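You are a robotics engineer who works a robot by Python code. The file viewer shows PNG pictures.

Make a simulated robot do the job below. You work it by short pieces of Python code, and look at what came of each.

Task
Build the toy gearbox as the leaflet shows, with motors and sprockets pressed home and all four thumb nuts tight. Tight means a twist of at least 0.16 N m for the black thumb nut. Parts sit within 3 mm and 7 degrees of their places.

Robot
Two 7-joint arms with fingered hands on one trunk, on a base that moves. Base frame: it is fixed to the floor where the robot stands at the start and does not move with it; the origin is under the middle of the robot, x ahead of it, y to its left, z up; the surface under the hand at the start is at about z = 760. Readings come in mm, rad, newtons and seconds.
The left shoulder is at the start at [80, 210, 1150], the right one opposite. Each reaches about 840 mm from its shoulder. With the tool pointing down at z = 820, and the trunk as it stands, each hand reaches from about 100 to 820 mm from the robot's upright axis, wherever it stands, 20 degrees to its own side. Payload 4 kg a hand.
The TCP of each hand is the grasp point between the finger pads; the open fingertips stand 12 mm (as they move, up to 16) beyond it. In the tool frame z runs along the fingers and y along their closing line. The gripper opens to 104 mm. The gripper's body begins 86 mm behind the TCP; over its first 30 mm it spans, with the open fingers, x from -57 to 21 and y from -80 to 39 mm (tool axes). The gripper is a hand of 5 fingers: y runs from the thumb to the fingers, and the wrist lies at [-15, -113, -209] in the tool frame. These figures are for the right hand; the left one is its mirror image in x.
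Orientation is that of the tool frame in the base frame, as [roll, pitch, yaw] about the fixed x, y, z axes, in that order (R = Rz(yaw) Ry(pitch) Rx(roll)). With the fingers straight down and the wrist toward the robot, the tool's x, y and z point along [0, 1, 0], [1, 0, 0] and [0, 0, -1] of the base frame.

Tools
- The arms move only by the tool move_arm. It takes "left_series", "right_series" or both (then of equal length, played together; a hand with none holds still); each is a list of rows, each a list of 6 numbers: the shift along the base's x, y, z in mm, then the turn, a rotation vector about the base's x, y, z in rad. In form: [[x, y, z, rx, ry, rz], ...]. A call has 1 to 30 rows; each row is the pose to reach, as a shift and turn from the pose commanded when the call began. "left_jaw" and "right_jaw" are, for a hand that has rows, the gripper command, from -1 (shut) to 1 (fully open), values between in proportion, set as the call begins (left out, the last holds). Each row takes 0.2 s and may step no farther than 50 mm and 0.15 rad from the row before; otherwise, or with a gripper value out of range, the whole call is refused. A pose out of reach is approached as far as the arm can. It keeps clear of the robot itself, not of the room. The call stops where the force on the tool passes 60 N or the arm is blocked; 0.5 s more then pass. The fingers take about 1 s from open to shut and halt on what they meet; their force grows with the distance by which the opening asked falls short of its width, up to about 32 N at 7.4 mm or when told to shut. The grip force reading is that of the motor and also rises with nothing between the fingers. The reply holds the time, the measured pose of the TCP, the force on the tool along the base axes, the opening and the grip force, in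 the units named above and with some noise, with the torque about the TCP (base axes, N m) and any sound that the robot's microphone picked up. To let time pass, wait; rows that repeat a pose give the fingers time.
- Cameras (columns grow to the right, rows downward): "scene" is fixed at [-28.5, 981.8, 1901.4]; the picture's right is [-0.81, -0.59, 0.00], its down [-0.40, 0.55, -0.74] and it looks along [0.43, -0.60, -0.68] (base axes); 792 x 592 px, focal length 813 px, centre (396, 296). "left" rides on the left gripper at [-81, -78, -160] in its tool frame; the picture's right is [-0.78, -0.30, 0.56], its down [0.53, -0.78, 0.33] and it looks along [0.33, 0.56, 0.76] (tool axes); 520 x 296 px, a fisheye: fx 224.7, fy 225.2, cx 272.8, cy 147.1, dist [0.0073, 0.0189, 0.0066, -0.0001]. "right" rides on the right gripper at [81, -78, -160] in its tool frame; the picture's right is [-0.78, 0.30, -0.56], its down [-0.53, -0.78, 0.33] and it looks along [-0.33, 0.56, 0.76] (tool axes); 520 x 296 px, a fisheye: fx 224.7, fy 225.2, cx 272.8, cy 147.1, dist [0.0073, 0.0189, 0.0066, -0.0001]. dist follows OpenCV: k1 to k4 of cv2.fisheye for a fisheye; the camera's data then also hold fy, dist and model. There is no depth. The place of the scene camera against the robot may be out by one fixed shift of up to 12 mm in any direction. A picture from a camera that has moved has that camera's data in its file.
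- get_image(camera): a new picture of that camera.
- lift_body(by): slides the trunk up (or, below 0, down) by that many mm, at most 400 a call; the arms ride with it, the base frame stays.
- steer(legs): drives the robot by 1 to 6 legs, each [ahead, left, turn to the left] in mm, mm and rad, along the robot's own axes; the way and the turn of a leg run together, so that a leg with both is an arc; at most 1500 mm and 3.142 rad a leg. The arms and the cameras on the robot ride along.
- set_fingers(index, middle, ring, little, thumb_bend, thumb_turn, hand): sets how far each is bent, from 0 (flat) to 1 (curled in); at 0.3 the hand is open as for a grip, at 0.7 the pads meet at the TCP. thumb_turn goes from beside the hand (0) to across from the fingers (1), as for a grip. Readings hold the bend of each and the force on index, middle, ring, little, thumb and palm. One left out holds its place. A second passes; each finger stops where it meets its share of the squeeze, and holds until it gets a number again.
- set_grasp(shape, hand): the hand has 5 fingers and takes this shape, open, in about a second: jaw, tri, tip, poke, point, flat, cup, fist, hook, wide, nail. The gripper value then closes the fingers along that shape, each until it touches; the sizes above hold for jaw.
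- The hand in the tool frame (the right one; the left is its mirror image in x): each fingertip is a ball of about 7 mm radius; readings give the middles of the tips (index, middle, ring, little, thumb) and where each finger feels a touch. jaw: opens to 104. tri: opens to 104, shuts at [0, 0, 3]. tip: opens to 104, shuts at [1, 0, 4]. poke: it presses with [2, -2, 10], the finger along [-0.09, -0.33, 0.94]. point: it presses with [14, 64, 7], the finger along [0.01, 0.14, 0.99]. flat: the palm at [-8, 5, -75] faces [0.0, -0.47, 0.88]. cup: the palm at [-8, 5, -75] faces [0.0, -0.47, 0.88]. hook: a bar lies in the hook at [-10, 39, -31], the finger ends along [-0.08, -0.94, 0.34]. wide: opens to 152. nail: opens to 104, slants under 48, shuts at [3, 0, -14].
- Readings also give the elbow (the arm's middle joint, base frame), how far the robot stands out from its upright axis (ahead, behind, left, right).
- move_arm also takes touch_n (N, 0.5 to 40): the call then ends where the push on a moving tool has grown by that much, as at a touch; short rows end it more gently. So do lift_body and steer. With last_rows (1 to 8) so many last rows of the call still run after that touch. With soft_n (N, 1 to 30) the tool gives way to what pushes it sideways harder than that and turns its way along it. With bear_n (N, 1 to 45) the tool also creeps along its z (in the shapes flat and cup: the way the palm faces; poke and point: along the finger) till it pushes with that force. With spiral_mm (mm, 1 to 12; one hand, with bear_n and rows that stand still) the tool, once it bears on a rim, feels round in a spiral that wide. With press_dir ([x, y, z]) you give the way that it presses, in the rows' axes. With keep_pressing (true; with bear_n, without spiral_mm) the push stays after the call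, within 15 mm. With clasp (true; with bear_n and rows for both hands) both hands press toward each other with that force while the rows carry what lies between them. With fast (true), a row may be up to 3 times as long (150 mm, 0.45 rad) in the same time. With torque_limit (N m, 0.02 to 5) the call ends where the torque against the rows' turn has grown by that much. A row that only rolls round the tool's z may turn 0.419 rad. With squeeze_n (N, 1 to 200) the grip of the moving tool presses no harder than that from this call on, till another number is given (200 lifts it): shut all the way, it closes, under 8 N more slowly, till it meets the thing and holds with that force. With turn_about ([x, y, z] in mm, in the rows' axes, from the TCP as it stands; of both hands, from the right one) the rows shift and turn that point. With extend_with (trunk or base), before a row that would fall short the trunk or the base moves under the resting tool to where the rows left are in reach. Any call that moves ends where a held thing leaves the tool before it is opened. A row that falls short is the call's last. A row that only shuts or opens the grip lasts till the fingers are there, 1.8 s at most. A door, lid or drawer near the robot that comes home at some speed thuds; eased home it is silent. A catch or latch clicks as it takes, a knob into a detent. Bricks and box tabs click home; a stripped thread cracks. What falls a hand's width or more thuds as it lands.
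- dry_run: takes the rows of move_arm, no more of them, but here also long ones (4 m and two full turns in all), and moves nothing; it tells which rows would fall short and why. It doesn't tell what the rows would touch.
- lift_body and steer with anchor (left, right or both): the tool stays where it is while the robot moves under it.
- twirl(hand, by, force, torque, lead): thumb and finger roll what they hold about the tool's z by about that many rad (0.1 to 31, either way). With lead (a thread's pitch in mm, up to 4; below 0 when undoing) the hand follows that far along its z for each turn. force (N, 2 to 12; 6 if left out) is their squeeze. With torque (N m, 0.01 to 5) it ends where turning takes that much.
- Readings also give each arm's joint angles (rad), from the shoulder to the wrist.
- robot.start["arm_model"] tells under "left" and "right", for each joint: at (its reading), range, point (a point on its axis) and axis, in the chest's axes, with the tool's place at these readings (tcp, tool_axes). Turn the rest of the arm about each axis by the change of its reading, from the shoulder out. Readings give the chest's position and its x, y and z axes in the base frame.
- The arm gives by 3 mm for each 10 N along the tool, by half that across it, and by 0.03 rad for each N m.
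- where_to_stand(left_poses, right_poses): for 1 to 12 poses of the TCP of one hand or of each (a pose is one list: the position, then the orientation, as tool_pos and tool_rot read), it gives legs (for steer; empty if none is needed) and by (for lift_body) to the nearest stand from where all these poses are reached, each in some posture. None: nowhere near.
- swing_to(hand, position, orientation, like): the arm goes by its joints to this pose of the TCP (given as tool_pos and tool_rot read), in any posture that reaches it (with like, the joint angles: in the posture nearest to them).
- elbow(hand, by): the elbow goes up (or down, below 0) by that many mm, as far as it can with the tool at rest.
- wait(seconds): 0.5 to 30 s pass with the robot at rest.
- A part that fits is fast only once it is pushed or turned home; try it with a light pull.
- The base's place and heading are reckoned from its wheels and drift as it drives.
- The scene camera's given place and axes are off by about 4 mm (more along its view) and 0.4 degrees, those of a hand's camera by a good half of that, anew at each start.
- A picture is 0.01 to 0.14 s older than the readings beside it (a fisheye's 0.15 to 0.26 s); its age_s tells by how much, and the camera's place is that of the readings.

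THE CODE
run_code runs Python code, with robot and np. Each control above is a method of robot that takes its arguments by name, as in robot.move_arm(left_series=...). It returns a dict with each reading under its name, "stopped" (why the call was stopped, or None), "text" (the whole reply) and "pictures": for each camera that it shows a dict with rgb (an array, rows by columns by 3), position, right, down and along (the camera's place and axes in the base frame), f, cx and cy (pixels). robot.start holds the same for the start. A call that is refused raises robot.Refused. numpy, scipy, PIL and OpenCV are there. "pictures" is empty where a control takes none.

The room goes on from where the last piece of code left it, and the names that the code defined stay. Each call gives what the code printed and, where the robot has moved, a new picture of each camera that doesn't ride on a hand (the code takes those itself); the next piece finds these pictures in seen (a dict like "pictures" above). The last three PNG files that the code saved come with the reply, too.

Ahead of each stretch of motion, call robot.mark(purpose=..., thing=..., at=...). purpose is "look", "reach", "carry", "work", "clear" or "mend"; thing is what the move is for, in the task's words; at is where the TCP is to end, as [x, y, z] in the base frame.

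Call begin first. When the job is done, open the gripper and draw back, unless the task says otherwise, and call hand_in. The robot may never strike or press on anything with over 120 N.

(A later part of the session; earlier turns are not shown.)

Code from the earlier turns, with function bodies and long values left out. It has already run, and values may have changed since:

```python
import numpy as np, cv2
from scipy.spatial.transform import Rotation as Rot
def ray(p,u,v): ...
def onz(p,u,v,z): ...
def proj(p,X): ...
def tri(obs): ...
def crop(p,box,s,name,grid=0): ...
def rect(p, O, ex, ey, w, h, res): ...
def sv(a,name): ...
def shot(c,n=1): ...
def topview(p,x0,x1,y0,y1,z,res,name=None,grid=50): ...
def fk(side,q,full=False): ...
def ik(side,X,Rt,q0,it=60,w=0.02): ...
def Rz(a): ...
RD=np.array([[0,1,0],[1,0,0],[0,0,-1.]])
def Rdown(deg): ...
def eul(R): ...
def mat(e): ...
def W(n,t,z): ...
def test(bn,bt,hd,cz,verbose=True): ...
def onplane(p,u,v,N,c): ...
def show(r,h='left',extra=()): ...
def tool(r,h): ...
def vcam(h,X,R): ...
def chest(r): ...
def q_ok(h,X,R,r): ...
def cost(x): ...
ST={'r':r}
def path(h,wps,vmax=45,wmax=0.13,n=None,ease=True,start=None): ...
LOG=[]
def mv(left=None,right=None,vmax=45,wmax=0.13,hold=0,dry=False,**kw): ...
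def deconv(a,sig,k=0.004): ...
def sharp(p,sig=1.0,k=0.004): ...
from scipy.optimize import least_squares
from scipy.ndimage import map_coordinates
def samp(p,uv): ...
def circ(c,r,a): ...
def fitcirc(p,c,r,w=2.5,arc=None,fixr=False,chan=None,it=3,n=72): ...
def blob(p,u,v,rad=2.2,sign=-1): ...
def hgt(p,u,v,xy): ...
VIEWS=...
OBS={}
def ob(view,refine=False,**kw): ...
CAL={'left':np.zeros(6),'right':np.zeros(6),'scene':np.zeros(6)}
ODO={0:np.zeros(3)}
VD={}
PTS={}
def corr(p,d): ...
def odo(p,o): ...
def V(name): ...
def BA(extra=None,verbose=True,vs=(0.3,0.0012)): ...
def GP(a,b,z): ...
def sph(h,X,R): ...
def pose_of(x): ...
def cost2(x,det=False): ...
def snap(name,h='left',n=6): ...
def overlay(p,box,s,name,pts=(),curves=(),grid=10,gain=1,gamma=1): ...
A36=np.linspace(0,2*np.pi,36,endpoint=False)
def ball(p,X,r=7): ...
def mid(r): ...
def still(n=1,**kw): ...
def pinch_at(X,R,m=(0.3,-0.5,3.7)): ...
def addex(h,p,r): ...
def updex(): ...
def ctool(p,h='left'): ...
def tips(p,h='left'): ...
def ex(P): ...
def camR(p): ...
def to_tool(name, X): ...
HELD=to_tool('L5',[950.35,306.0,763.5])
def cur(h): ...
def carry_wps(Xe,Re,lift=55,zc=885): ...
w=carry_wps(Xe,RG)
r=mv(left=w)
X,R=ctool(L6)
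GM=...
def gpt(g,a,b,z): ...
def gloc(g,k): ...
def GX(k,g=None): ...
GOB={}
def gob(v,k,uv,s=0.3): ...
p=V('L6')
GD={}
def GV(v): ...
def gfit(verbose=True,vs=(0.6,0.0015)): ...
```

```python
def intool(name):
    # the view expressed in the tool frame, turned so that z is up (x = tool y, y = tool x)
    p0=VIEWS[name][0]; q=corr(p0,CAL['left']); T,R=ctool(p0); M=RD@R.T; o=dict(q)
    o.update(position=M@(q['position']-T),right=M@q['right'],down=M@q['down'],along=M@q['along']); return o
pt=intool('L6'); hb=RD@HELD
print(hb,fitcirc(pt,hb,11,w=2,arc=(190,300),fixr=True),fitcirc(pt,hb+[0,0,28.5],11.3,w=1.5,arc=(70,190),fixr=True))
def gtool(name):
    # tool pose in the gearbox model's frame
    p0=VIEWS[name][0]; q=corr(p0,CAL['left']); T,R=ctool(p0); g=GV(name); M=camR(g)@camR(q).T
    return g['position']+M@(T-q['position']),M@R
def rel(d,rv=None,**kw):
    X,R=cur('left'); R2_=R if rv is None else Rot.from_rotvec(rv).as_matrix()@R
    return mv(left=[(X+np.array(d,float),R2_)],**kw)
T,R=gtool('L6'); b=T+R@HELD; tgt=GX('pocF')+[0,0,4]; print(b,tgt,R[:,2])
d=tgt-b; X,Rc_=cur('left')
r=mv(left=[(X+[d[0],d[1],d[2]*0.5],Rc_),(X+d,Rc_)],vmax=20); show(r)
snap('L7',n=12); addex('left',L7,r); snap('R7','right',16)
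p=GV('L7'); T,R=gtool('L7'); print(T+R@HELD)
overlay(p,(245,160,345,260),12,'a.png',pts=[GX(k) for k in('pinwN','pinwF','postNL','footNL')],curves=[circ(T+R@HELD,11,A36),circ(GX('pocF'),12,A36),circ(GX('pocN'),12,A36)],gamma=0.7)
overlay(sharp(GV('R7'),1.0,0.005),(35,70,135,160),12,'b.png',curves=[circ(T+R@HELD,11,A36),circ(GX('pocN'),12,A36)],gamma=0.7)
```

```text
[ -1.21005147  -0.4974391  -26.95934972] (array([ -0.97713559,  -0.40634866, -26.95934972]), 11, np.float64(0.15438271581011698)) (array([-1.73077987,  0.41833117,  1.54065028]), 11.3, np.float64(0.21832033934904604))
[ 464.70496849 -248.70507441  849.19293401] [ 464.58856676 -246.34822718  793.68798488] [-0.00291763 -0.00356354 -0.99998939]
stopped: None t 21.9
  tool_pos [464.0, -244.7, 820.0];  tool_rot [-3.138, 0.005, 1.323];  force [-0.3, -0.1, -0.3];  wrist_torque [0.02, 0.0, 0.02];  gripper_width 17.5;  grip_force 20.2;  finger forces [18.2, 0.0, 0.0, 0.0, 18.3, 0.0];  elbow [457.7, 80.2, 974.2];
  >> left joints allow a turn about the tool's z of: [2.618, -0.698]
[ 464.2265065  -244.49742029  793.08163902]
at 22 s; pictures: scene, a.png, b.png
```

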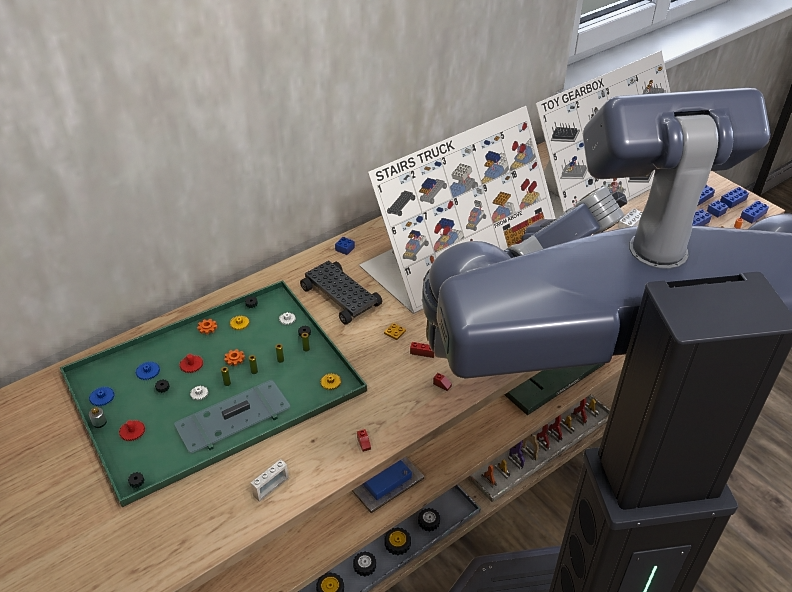

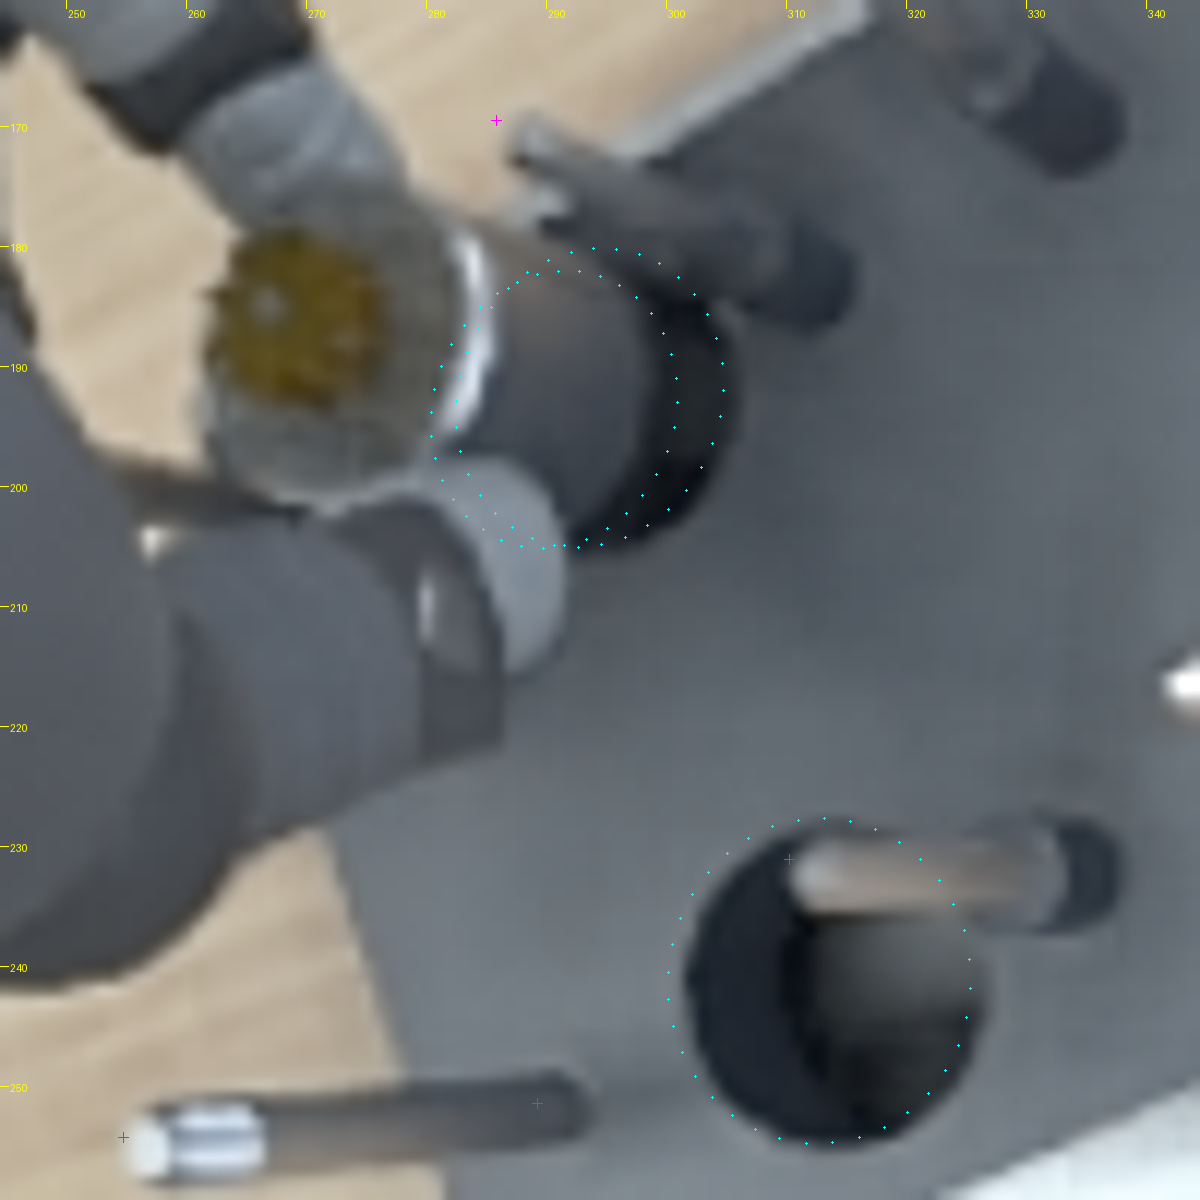

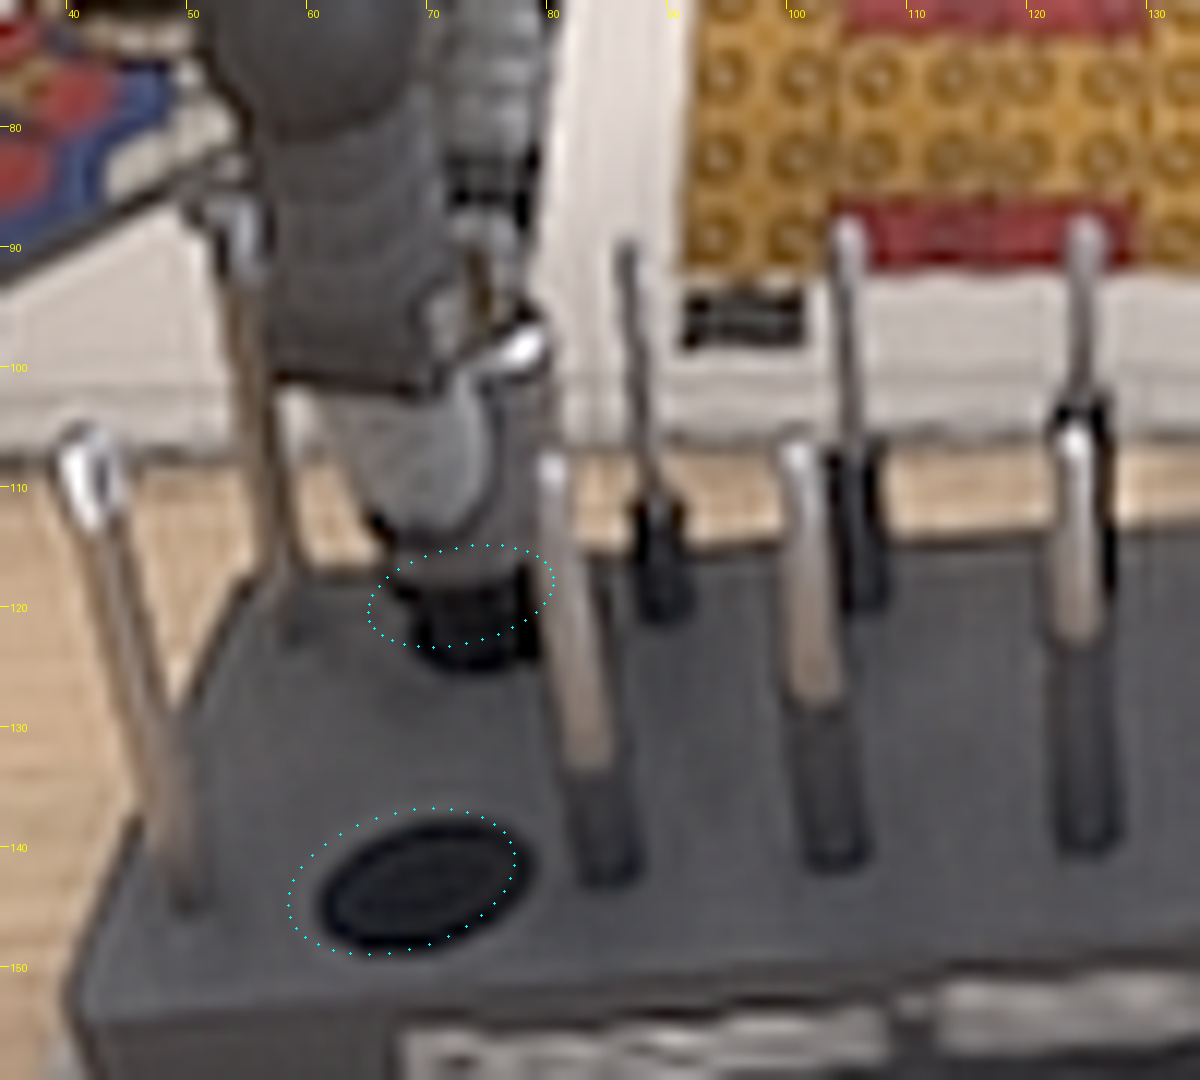

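```python
from scipy.ndimage import gaussian_filter
def dog(p,s):
    g=p['rgb'].mean(-1); return gaussian_filter(g,s)-gaussian_filter(g,s*2)
FEAT={'scrNL':(-1,2.6),'scrNR':(-1,2.6),'scrFR':(-1,2.6),'scrFL':(-1,2.6),'postNR':(1,1.8),'postFR':(1,1.8),'postNL':(1,1.8),'postFL':(1,1.8),
      'pinyN':(1,1.2),'pinbN':(1,1.2),'pinrN':(1,1.2),'pinwN':(1,1.2),'pinrF':(1,1.2),'pinbF':(1,1.2),'pinyF':(1,1.2),'pinwF':(1,1.2)}
def locate(v,keys,pockets=(),verbose=True,srch=4):
    GD[v]=np.zeros(6); p=GV(v); GOB[v]={}; maps={}
    du,dv=np.meshgrid(np.arange(-srch,srch+.1,.5),np.arange(-srch,srch+.1,.5)); tot=0*du; info={}
    for k in keys:
        X=GX(k); uv=proj(p,X)
        if not(4<uv[0]<515 and 4<uv[1]<291 and np.hypot(uv[0]-272.8,uv[1]-147)<256): continue
        sg,rm=FEAT[k]; rp=rm*225/np.linalg.norm(X-p['position']); D=sg*dog(p,max(rp*0.6,0.9))
        m=map_coordinates(D,[uv[1]+dv,uv[0]+du],order=1); tot+=np.clip(m,0,25); info[k]=(uv,rp,sg,D)
    i=np.unravel_index(tot.argmax(),tot.shape); off=np.array([du[i],dv[i]])
    for k,(uv,rp,sg,D) in info.items():
        u0=uv+off; b=np.array(blob(p,*u0,rad=rp+0.7,sign=sg)); st=map_coordinates(D,[[b[1]],[b[0]]],order=1)[0]
        if np.linalg.norm(b-u0)<1.5 and st>6: gob(v,k,b,0.2 if k[:3]=='scr' else 0.35)
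    gpose(v)
    for k in pockets:
        c,rr,e=fitcirc(GV(v),GX(k),12,w=1.8); 
        if e<0.3: gob(v,k,proj(GV(v),c),0.25)
    gpose(v)
    if verbose: print(v,'delta',GD[v][:3].round(2),(GD[v][3:]*1000).round(1),{k:(proj(GV(v),GX(k))-GOB[v][k][0]).round(1).tolist() for k in GOB[v]})
def gpose(v,vs=(0.8,0.0015)):
    ks=list(GOB[v]); X=np.array([GX(k) for k in ks]); U=np.array([GOB[v][k][0] for k in ks]); S=np.array([GOB[v][k][1] for k in ks])[:,None]
    m=1 if VIEWS[v][1]=='left' else 2.5
    def f(x):
        GD[v]=x; e=((proj(GV(v),X)-U)/S).ravel(); return np.r_[np.sign(e)*np.sqrt(2*(np.sqrt(1+e*e)-1)+1e-18),x/np.r_[[vs[0]*m]*3,[vs[1]*m]*3]]
    GD[v]=least_squares(f,GD.get(v,np.zeros(6)),x_scale=[1,1,1,.002,.002,.002]).x
ALLF=['scrNL','scrNR','postNR','postFR','postNL','pinyN','pinbN','pinrN','pinrF']
locate('L7',ALLF,['pocN'])
gob('L7','pinwN',(311.8,232.3),0.45); gob('L7','pinwF',(288.6,170.8),0.45); gob('L7','footNL',(291,251.8),0.45); gob('L7','colwF',(311.5,182.7),0.45); gob('L7','colwN',(333.6,232.3),0.45); gob('L7','colyF',(333.9,169.6),0.45)
gfit()
T,R=gtool('L7'); print(T+R@HELD,GX('pocF'))
overlay(GV('L7'),(235,60,520,296),5,'a.png',pts=[GX(k) for k in FEAT],curves=[circ(GX('pocF'),12,A36),circ(GX('pocN'),12,A36)],gamma=0.8)
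```

```text
L7 delta [-1.17 -0.99 -0.36] [ 0.4 -0.8  0.4] {'scrNR': [-0.1, -0.0], 'postNR': [0.3, 0.2], 'postFR': [0.0, 0.2], 'postNL': [-0.3, -0.0], 'pinyN': [-0.3, 0.1], 'pinbN': [0.2, -0.2], 'pinrN': [-0.0, -0.3], 'pinrF': [-0.1, -0.3], 'pocN': [0.1, 0.1]}
cost 29.6 {'x': (426.12, 0.43), 'y': (-297.45, 0.45), 'yaw': (-13.82, 0.07), 'h': (24.86, 0.1), 'bp': (83.36, 0.28), 'bm': (58.62, 0.26), 'bw': (38.58, 0.24), 'by': (14.87, 0.19), 'bb': (-11.96, 0.18), 'br': (-38.67, 0.21), 'zs': (769.08, 0.84), 'zb': (789.01, 0.79), 'zpin': (834.71, 0.71), 'zred': (832.95, 0.76), 'zpost': (839.9, 0.66), 'sa': (47.42, 0.19), 'sb': (99.71, 0.32), 'so': (-0.06, 0.19)}
S0 [0.  0.  0.1] [0.2 0.  0.5] []
L1 [0.1 0.3 0.1] [-0.5 -0.1  1.1] []
R0 [-0.2 -0.4  0.2] [ 1.3 -0.6  0.6] []
R1 [ 0.2  0.6 -0.5] [-1.2  0.2 -0.1] []
R3 [-1.6 -0.5  0.4] [ 0.8  0.7 -0.8] [('footNL', [1.3, 0.3])]
L6 [ 0.8  0.2 -0.2] [-0.2  1.2 -0.5] []
L7 [-0.6 -0.6 -0.1] [-0.  -0.4  0.1] [('pinwF', [-1.1, -0.0])]
[ 464.81007393 -244.47219694  793.74627232] [ 464.27184874 -246.46277206  789.01102005]
at 22 s; pictures: a.png
```

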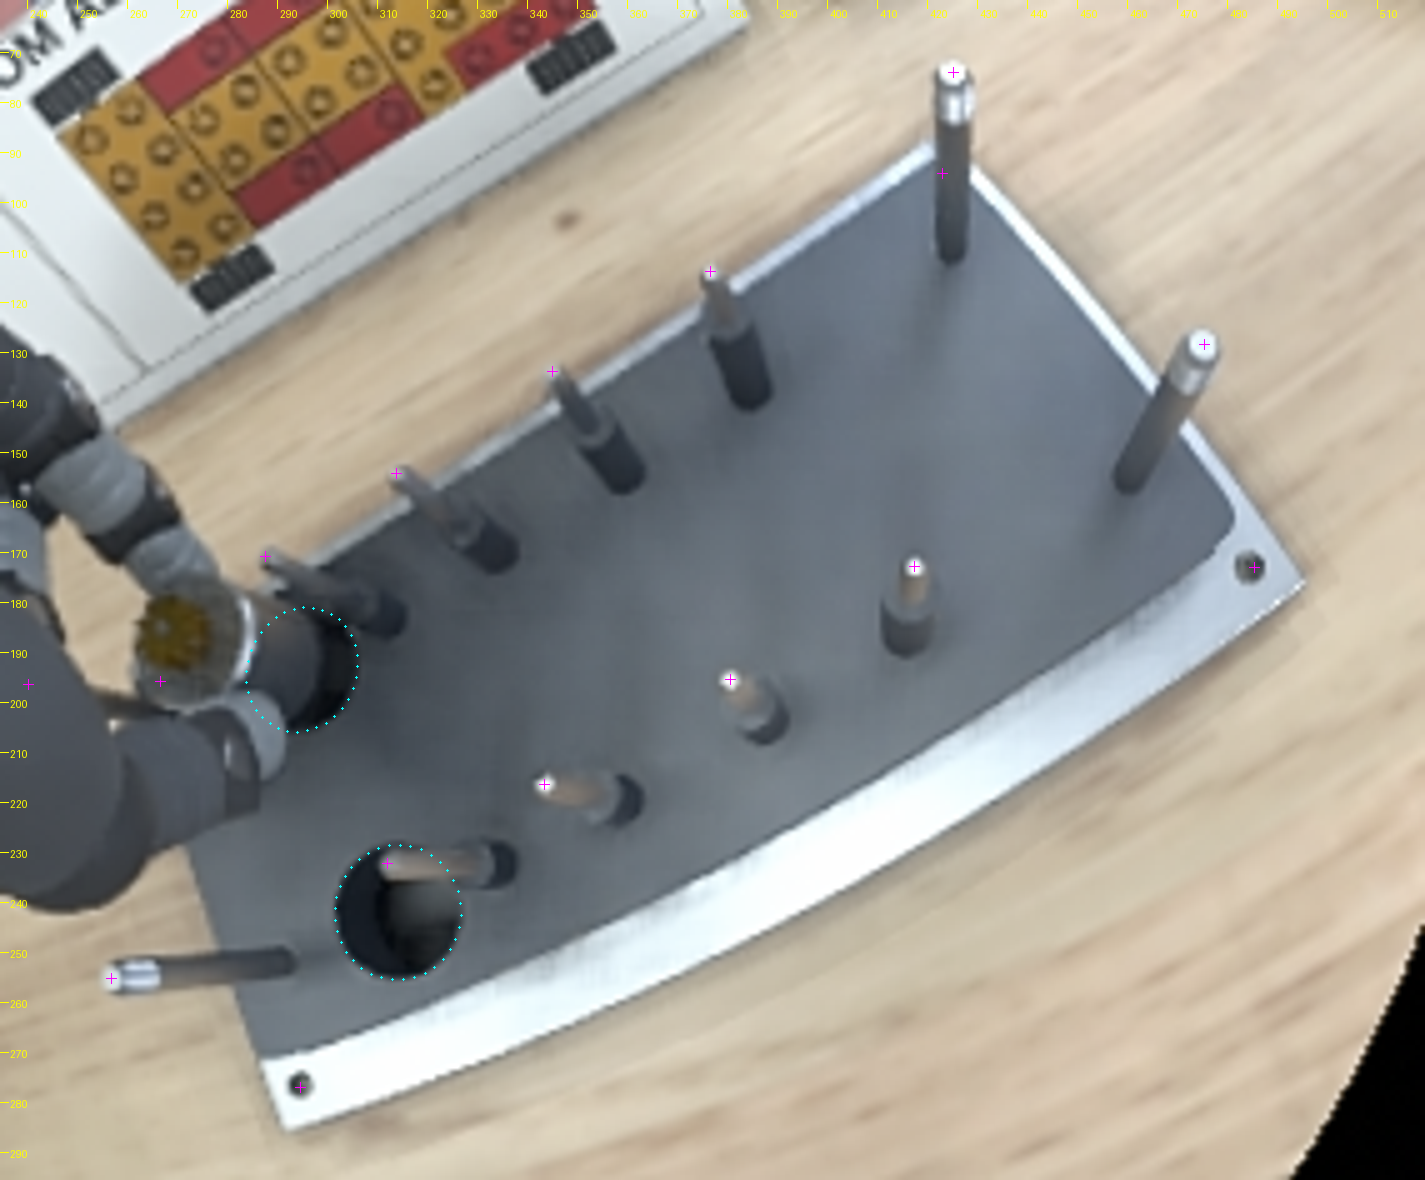

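```python
def locate(v,keys=None,pockets=(),verbose=True,srch=4):
    keys=keys or ALLF
    GD[v]=np.zeros(6); p=GV(v); GOB[v]={}
    du,dv=np.meshgrid(np.arange(-srch,srch+.1,.5),np.arange(-srch,srch+.1,.5)); tot=0*du; info={}
    for k in keys:
        X=GX(k); uv=proj(p,X)
        if not(4<uv[0]<515 and 4<uv[1]<291 and np.hypot(uv[0]-272.8,uv[1]-147)<258): continue
        sg,rm=FEAT[k]; rp=rm*225/np.linalg.norm(X-p['position']); D=sg*dog(p,max(rp*0.6,0.9))
        m=map_coordinates(D,[uv[1]+dv,uv[0]+du],order=1); tot+=np.clip(m,0,25); info[k]=(uv,rp,sg,D,X)
    i=np.unravel_index(tot.argmax(),tot.shape); off=np.array([du[i],dv[i]])
    for k,(uv,rp,sg,D,X) in info.items():
        u0=uv+off
        if k[:3]=='scr':
            c,rr,e=fitcirc(p,onz(p,*u0,X[2]),3.0,w=1.6,chan=(-1,-1,-1)); b=proj(p,c)
            st=map_coordinates(D,[[b[1]],[b[0]]],order=1)[0] if (2.3<rr<3.8 and e<0.3) else 0
        else:
            b=np.array(blob(p,*u0,rad=rp+0.7,sign=sg)); st=map_coordinates(D,[[b[1]],[b[0]]],order=1)[0]
        if np.linalg.norm(b-u0)<1.8 and st>6: gob(v,k,b,0.15 if k[:3]=='scr' else 0.35)
    gpose(v)
    for k in pockets:
        c,rr,e=fitcirc(GV(v),GX(k),12,w=1.8); 
        if e<0.3: gob(v,k,proj(GV(v),c),0.25)
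    gpose(v)
    if verbose: print(v,'delta',GD[v][:3].round(2),(GD[v][3:]*1000).round(1),{k:(proj(GV(v),GX(k))-GOB[v][k][0]).round(1).tolist() for k in GOB[v]})
for v in('L6','L7'):
    for k in('scrNL','scrNR'):
        c,rr,e=fitcirc(GV(v),GX(k),3.0,w=1.6,chan=(-1,-1,-1)); print(v,k,c-GX(k),rr,e); gob(v,k,proj(GV(v),c),0.15)
gfit(verbose=False)
T,R=gtool('L7'); d=GX('pocF')+[0,0,2]-(T+R@HELD); print(d)
r=rel(d,vmax=10); show(r)
snap('L8',n=8); locate('L8',pockets=['pocN']); T,R=gtool('L8'); print(T+R@HELD-GX('pocF'),ctool(L8)[0]-ctool(L7)[0])
```

```text
L6 scrNL [ 0.05685833 -0.19528904  0.        ] 2.484380098016498 0.12929912113016018
L6 scrNR [0.31239612 0.26079792 0.        ] 2.748928997210654 0.10034427039068472
L7 scrNL [ 0.34784632 -0.42592502  0.        ] 2.6680927827957284 0.07479308328788559
L7 scrNR [0.62569979 0.55400623 0.        ] 2.747510897305592 0.10405282895810775
[-0.23894576 -1.8667399  -3.20427682]
stopped: None t 22.4
  tool_pos [465.3, -246.2, 816.2];  tool_rot [-3.138, 0.005, 1.323];  force [0.3, 0.4, -0.8];  wrist_torque [0.02, -0.02, -0.01];  gripper_width 17.5;  grip_force 19.9;  finger forces [18.2, 0.1, 0.0, 0.0, 18.2, 0.1];  elbow [457.8, 78.3, 977.2];
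  >> left joints allow a turn about the tool's z of: [2.618, -0.698]
L8 delta [-0.68  0.19 -0.06] [-1.2 -0.2 -0.4] {'scrNL': [-0.0, 0.2], 'scrNR': [0.0, 0.0], 'postNR': [-0.1, 0.1], 'postFR': [-0.1, 0.1], 'postNL': [0.1, 0.1], 'pinyN': [-0.1, 0.0], 'pinbN': [-0.0, -0.1], 'pinrN': [-0.0, -0.2], 'pinrF': [-0.2, -0.2], 'pocN': [0.1, -0.2]}
[0.43929438 0.23294124 0.75773533] [ 0.64457736 -2.37348104 -4.01029488]
at 22 s; pictures: scene
```

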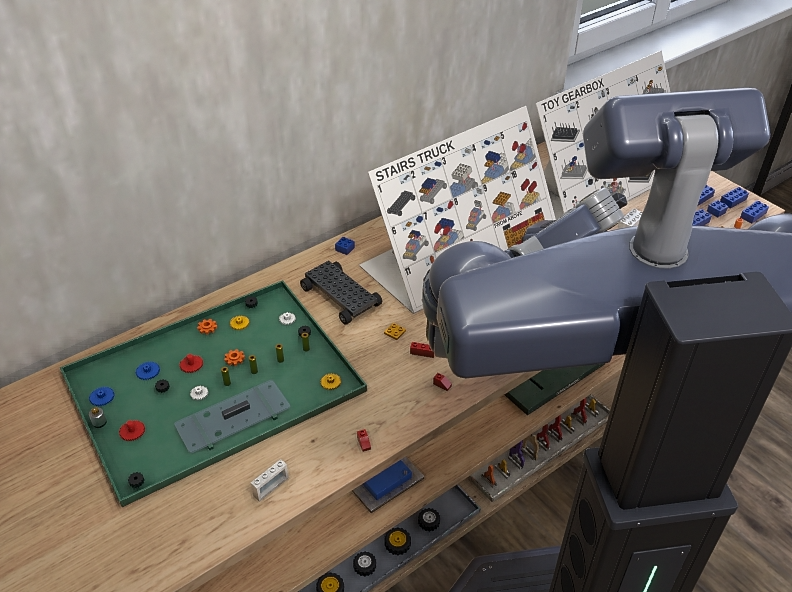

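```python
def down(dz,step=3,dxy=(0,0),**kw):
    n=int(np.ceil(abs(dz)/step)); rows=[[dxy[0]*min(1,(i+1)/max(1,min(n,2))),dxy[1]*min(1,(i+1)/max(1,min(n,2))),-dz*(i+1)/n,0,0,0] for i in range(n)]
    ST['r']=robot.move_arm(left_series=[[float(x) for x in w] for w in rows],**kw); LOG.append(ST['r']); return ST['r']
r=down(20,3,(-0.3,-0.2),touch_n=5); show(r,extra=('fingertips',))
snap('L9',n=8); snap('R9','right',16); locate('L9',pockets=['pocN']); T,R=gtool('L9'); print(T+R@HELD-GX('pocF'))
overlay(GV('L9'),(235,150,335,250),10,'a.png',curves=[circ(GX('pocF'),12,A36)],gamma=0.7)
overlay(sharp(GV('R9'),1.0,0.005),(35,70,135,160),10,'b.png',gamma=0.7)
```

```text
stopped: stopped in row 7 (left hand): the force on the tool changed by as much as was asked; the commanded pose now lies on the row's line, as far along as the tool got t 24.3
  tool_pos [466.1, -248.5, 805.3];  tool_rot [-3.138, 0.005, 1.323];  force [1.1, 0.0, 1.0];  wrist_torque [0.05, -0.02, -0.03];  gripper_width 17.4;  grip_force 19.7;  finger forces [18.3, 0.0, 0.1, 0.0, 18.2, 0.1];  elbow [453.5, 82.2, 971.7];  fingertips [[-0.7, 13.8, 4.2], [7.8, -2.4, -57.8], [24.6, -4.1, -65.0], [37.0, -5.1, -69.6], [0.7, -16.1, 2.9]];
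  >> left joints allow a turn about the tool's z of: [2.618, -0.698]
  >> stopped in row 7 (left hand): the force on the tool changed by as much as was asked; the commanded pose now lies on the row's line, as far along as the tool got
L9 delta [-0.24 -0.45  1.09] [ 1.  -0.2  0.8] {'scrNL': [0.0, 0.0], 'scrNR': [-0.0, -0.0], 'postNR': [0.1, 0.1], 'postFR': [0.2, 0.1], 'postNL': [-0.2, -0.3], 'pinyN': [-0.4, 0.1], 'pinbN': [0.1, 0.1], 'pinrN': [0.0, -0.1], 'pinrF': [-0.1, 0.1], 'pocN': [0.2, -0.8]}
[  0.81790132  -1.12762628 -12.40789134]
at 24 s; pictures: scene, a.png, b.png
```

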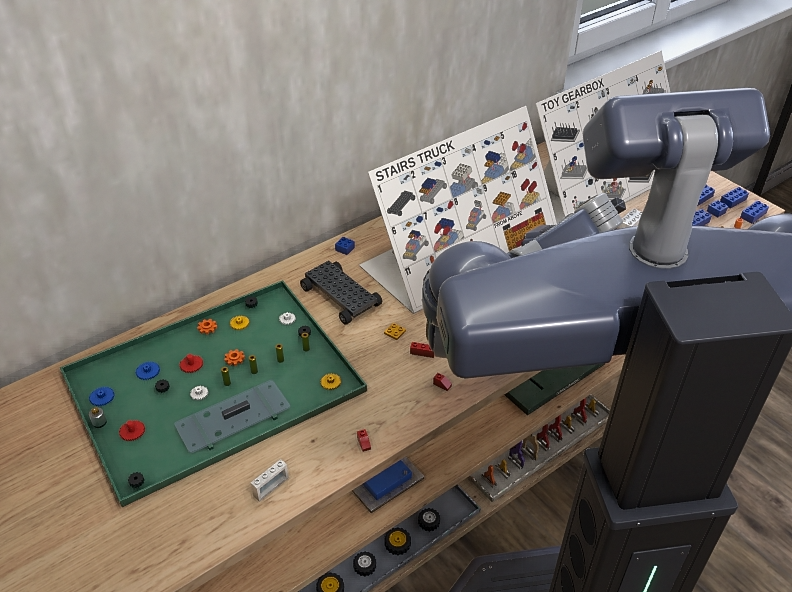

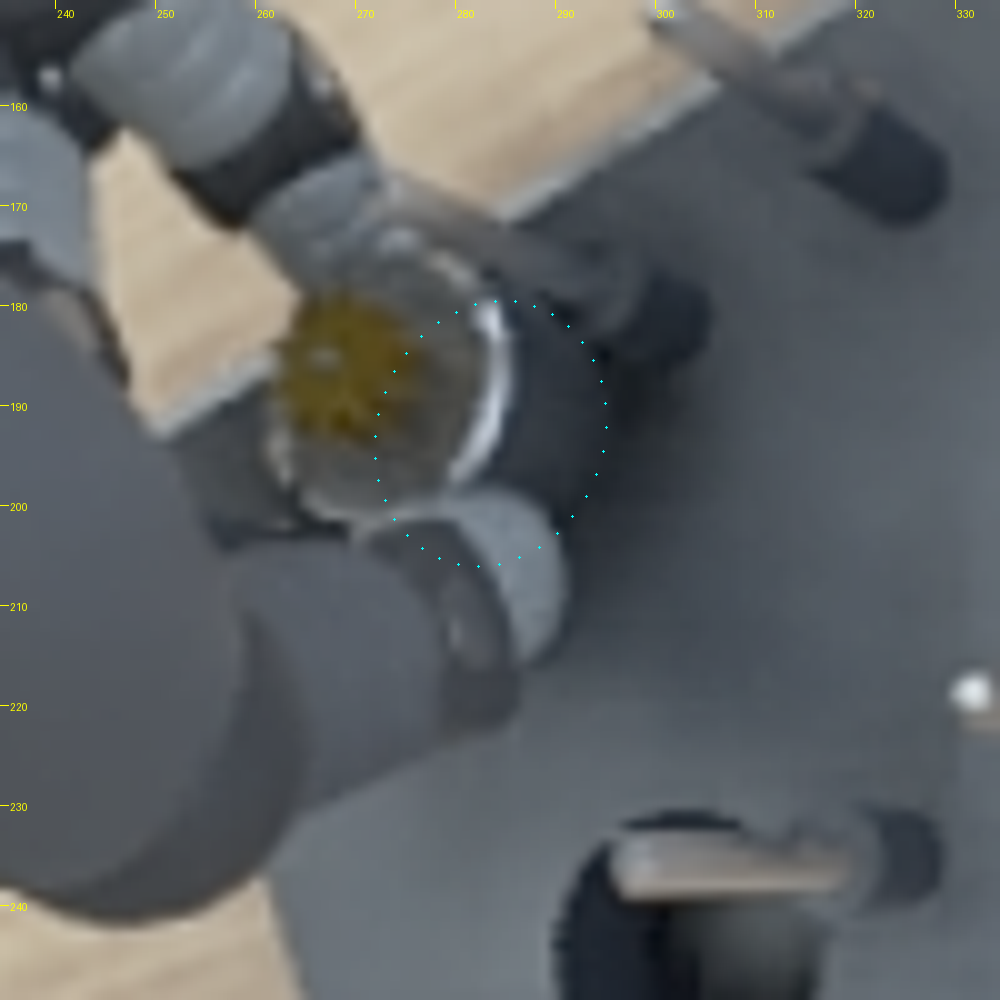

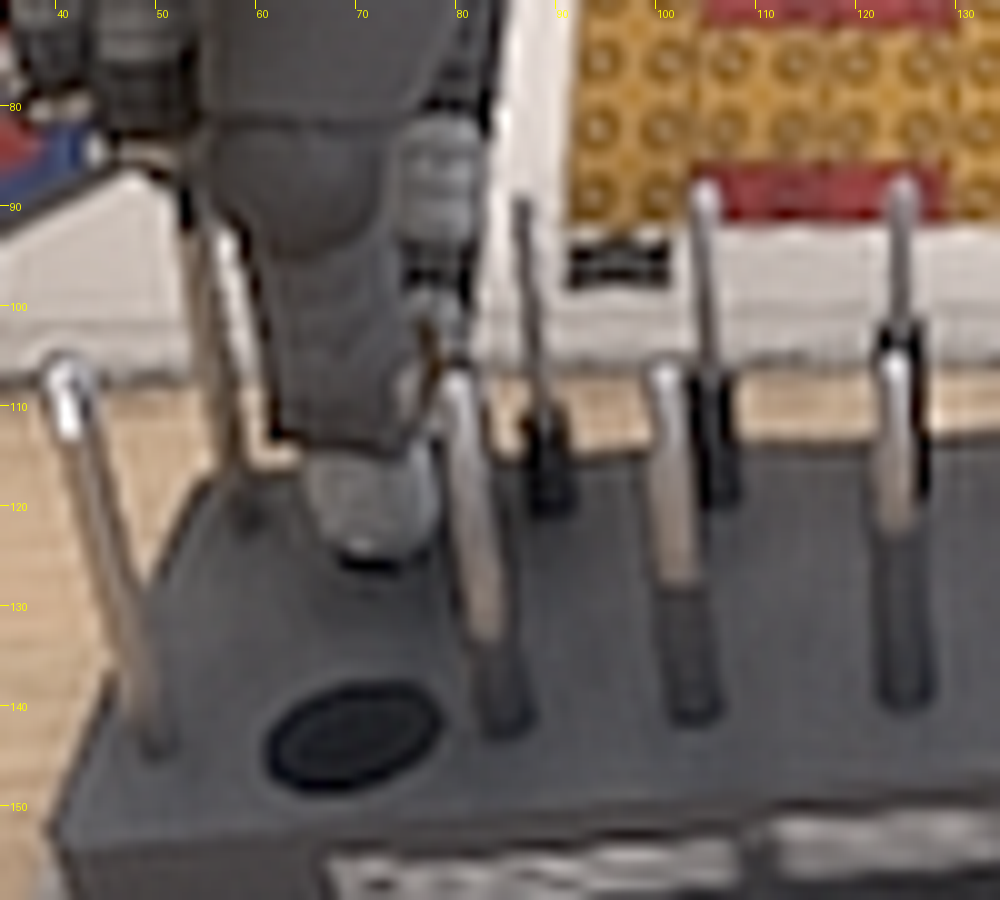

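```python
def jaw(w): return float(np.clip(2*w/104-1,-1,1))
def rows_(rows,**kw):
    ST['r']=robot.move_arm(left_series=[[float(x) for x in (list(w)+[0]*6)[:6]] for w in rows],**kw); LOG.append(ST['r']); return ST['r']
robot.mark(purpose='work',thing='press the first motor home',at=[465,-246,817])
r=rows_([[0,0,0],[-0.5,0.6,8],[-0.8,1.0,18],[-0.8,1.0,25]],left_jaw=jaw(30)); show(r,extra=('fingertips',))
snap('L10',n=8); snap('R10','right',16); locate('L10'); T,R=gtool('L10'); print(T-GX('pocF'))
p=GV('L10')
overlay(p,(235,150,335,250),10,'a.png',curves=[circ(GX('pocF'),12,A36),circ(GX('pocF')+[0,0,16.3],11,A36)],pts=[GX('pocF')+[0,0,24.6]],gamma=0.7)
overlay(sharp(GV('R10'),1.0,0.005),(35,60,135,160),10,'b.png',gamma=0.7)
```

```text
stopped: None t 26.2
  tool_pos [465.1, -246.1, 830.3];  tool_rot [-3.138, 0.007, 1.323];  force [0.3, 0.1, 0.0];  wrist_torque [0.0, -0.01, 0.01];  gripper_width 30.8;  grip_force 0.1;  finger forces [0.1, 0.0, 0.0, 0.1, 0.0, 0.0];  elbow [456.2, 77.8, 981.8];  fingertips [[-0.5, 21.7, 4.2], [8.9, -4.4, -46.7], [25.1, -7.2, -55.2], [35.9, -8.0, -61.4], [-0.2, -23.2, 3.7]];
  >> left joints allow a turn about the tool's z of: [2.618, -0.698]
L10 delta [ 1.16 -0.58  0.32] [ 0.2  1.1 -0.6] {'scrNL': [0.1, 0.0], 'scrNR': [0.0, -0.0], 'postNR': [0.0, 0.2], 'postFR': [0.1, 0.1], 'postNL': [0.1, -0.2], 'pinyN': [-0.2, 0.0], 'pinbN': [-0.0, -0.2], 'pinrN': [-0.1, -0.0], 'pinrF': [0.0, -0.1]}
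[ 0.82375485  0.09684986 40.14202084]
at 26 s; pictures: scene, a.png, b.png
```

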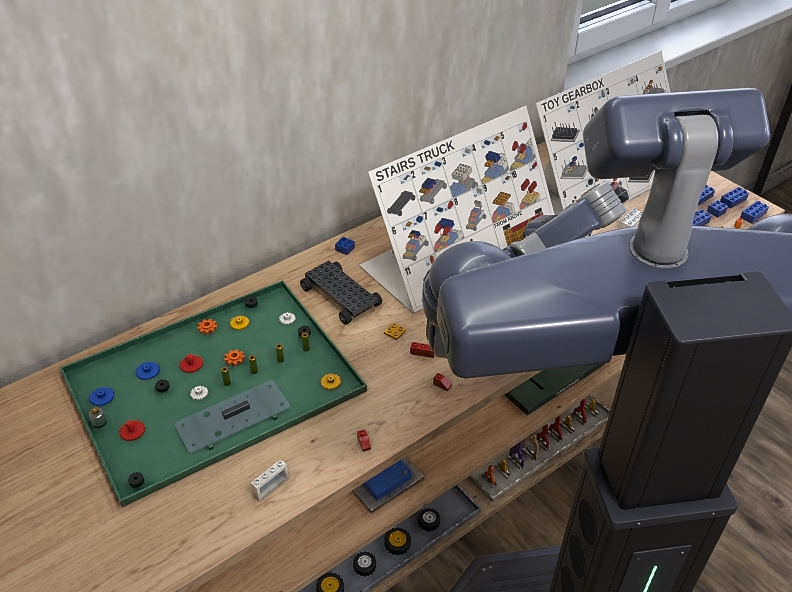

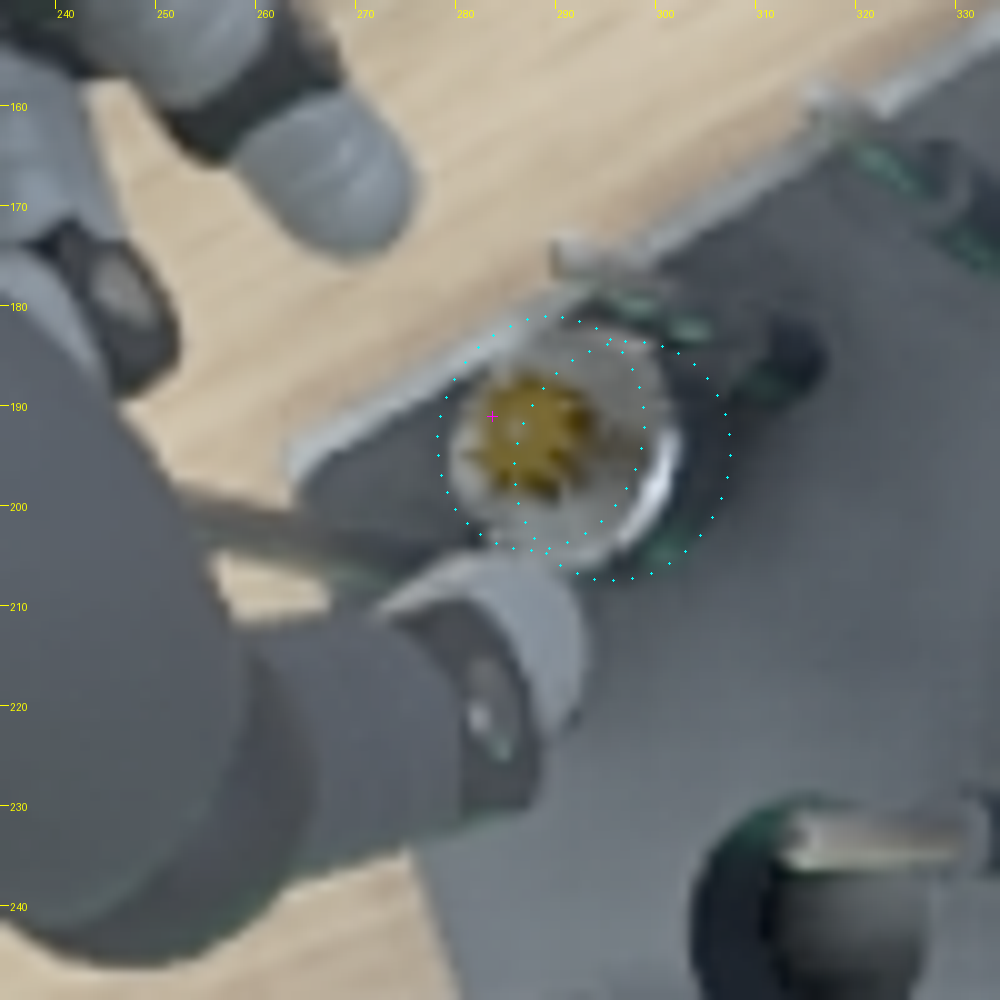

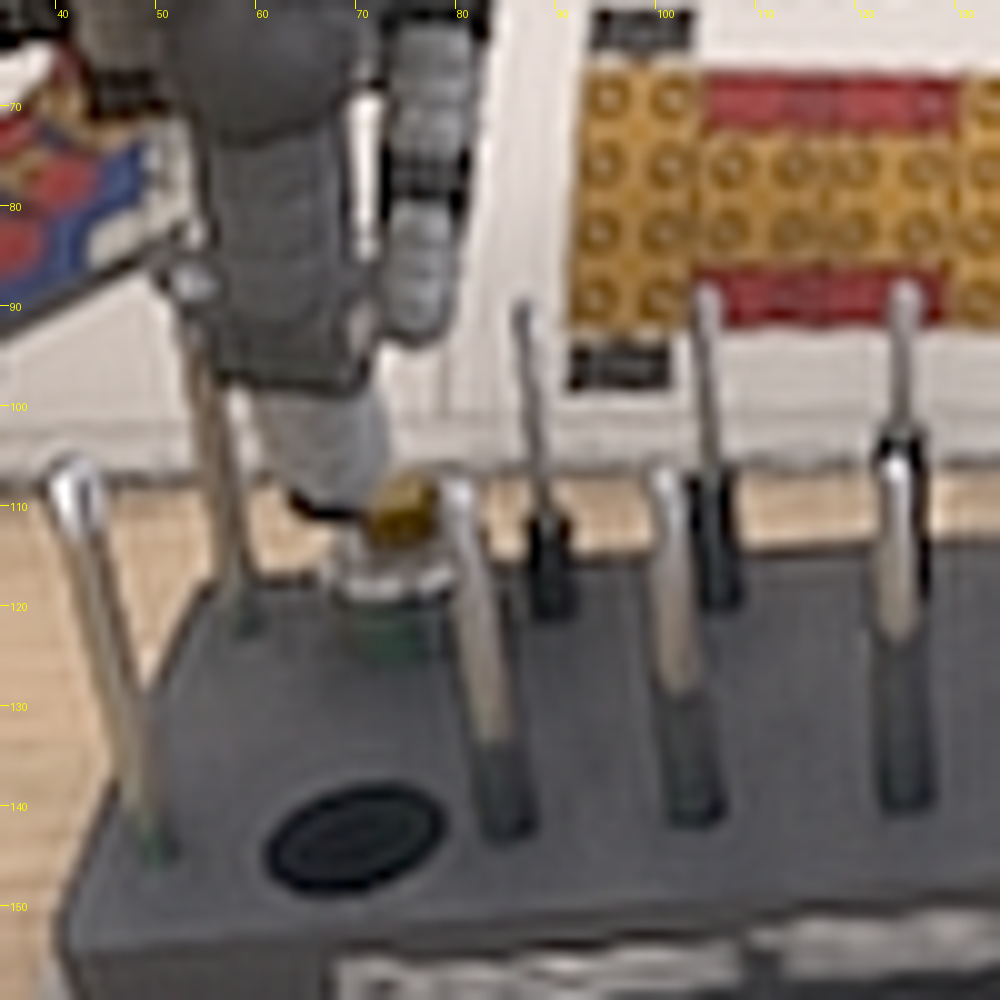

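```python
def axfit(p,xy,r,z0,z1,arc=None,w=1.5):
    best=None
    for z in np.arange(z0,z1+.01,0.5):
        c,rr,e=fitcirc(p,np.r_[xy[:2],z],r,w=w,arc=arc,fixr=True,it=2); dd=np.linalg.norm(c[:2]-xy[:2])
        if best is None or dd+e<best[0]: best=(round(float(dd+e),2),z,(c[:2]-xy[:2]).round(2),round(float(e),2))
    return best
p=GV('L10'); print(hgt(p,286.2,192.3,GX('pocF')),axfit(p,GX('pocF'),11.3,797,806))
locate_r=lambda v:None
def locR(v,verbose=False):
    # right view: shift against R3 by the static scenery, then fit to the model
    a=R3['rgb'].mean(-1); b=VIEWS[v][0]['rgb'].mean(-1); GOB[v]={}
    for k,rad in(('scrNL',7),('scrNR',7)):
        uv=GOB['R3'][k][0]; u,w=np.round(uv).astype(int)
        T_=a[w-rad:w+rad+1,u-rad:u+rad+1].astype(np.float32); S_=b[w-rad-7:w+rad+8,u-rad-7:u+rad+8].astype(np.float32)
        T_=cv2.resize(T_,None,fx=8,fy=8,interpolation=cv2.INTER_CUBIC); S_=cv2.resize(S_,None,fx=8,fy=8,interpolation=cv2.INTER_CUBIC)
        m=cv2.matchTemplate(S_,T_,cv2.TM_CCOEFF_NORMED); j,i=np.unravel_index(m.argmax(),m.shape); GOB[v][k]=(np.array([i/8-7,j/8-7]),m.max())
    s0,s1=GOB[v]['scrNL'][0],GOB[v]['scrNR'][0]; GOB[v]={}; p3=GV('R3'); u0,u1=GOB['R3']['scrNL'][0][0],GOB['R3']['scrNR'][0][0]
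    for k in('scrNL','scrNR','postFL','postFR','postNL','postNR'):
        uv=proj(p3,GX(k)); f=(uv[0]-u0)/(u1-u0); gob(v,k,uv+s0*(1-f)+s1*f,0.15 if k[:3]=='scr' else 0.5)
    gpose(v); del GOB[v]
    if verbose: print(v,s0,s1)
locR('R10',True); q=GV('R10')
overlay(sharp(q,1.0,0.005),(55,95,105,135),20,'b.png',gamma=0.7,curves=[circ(GX('pocF')+[0,0,12],11,A36),circ(GX('pocF'),12,A36)],pts=[GX('pocF')+[0,0,20]],grid=5)
```

```text
(np.float64(808.7), 0.27) (0.52, np.float64(798.0), array([-0.01,  0.06]), 0.46)
R10 [-1.75  -0.375] [-1.75  0.  ]
at 26 s; pictures: b.png
```

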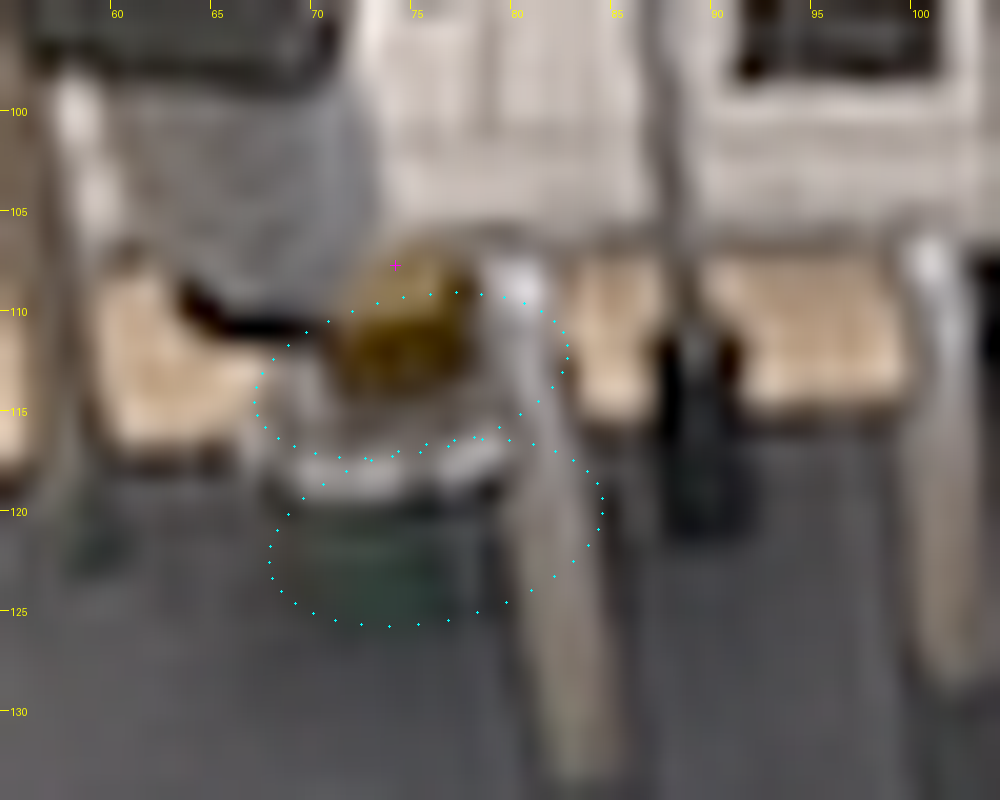

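```python
r=rows_([[0,0,0],[0,0,-3],[0,0,-6],[0,0,-8],[0,0,-10],[0,0,-12],[0,0,-14],[0,0,-16],[0,0,-18]],left_jaw=-1,squeeze_n=15,touch_n=3); show(r,extra=('fingertips',))
snap('L11',n=8); snap('R11','right',16); locate('L11'); T,R=gtool('L11'); print(T-GX('pocF'))
overlay(GV('L11'),(235,150,335,250),8,'a.png',curves=[circ(GX('pocF'),12,A36)],gamma=0.7)
overlay(sharp(GV('R11'),1.0,0.005),(35,60,135,160),8,'b.png',gamma=0.7)
```

```text
stopped: stopped in row 8 (left hand): the force on the tool changed by as much as was asked; the commanded pose now lies on the row's line, as far along as the tool got t 29.5
  tool_pos [465.8, -247.6, 819.4];  tool_rot [-3.14, 0.007, 1.323];  force [0.1, -0.2, 1.4];  wrist_torque [-0.03, 0.01, 0.0];  gripper_width 0.1;  grip_force 15.3;  finger forces [0.1, 0.0, 0.0, 0.0, 0.0, 0.0];  elbow [454.0, 77.7, 973.9];  fingertips [[-1.9, 2.0, 4.3], [8.7, -2.2, -58.4], [24.6, -6.7, -64.8], [37.1, -6.5, -70.1], [1.0, -5.5, 2.9]];
  >> left joints allow a turn about the tool's z of: [2.618, -0.698]
  >> heard: snap
  >> stopped in row 8 (left hand): the force on the tool changed by as much as was asked; the commanded pose now lies on the row's line, as far along as the tool got
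L11 delta [0.31 0.77 0.92] [-1.2 -0.6  0.3] {'scrNL': [0.0, 0.1], 'scrNR': [-0.1, 0.0], 'postNR': [-0.0, -0.0], 'postFR': [0.1, 0.2], 'postNL': [0.2, -0.1], 'pinyN': [-0.0, 0.0], 'pinbN': [0.0, -0.2], 'pinrN': [0.0, -0.2], 'pinrF': [-0.1, -0.1]}
[ 1.38622251 -0.27058856 29.40739353]
at 29 s; pictures: scene, a.png, b.png
```

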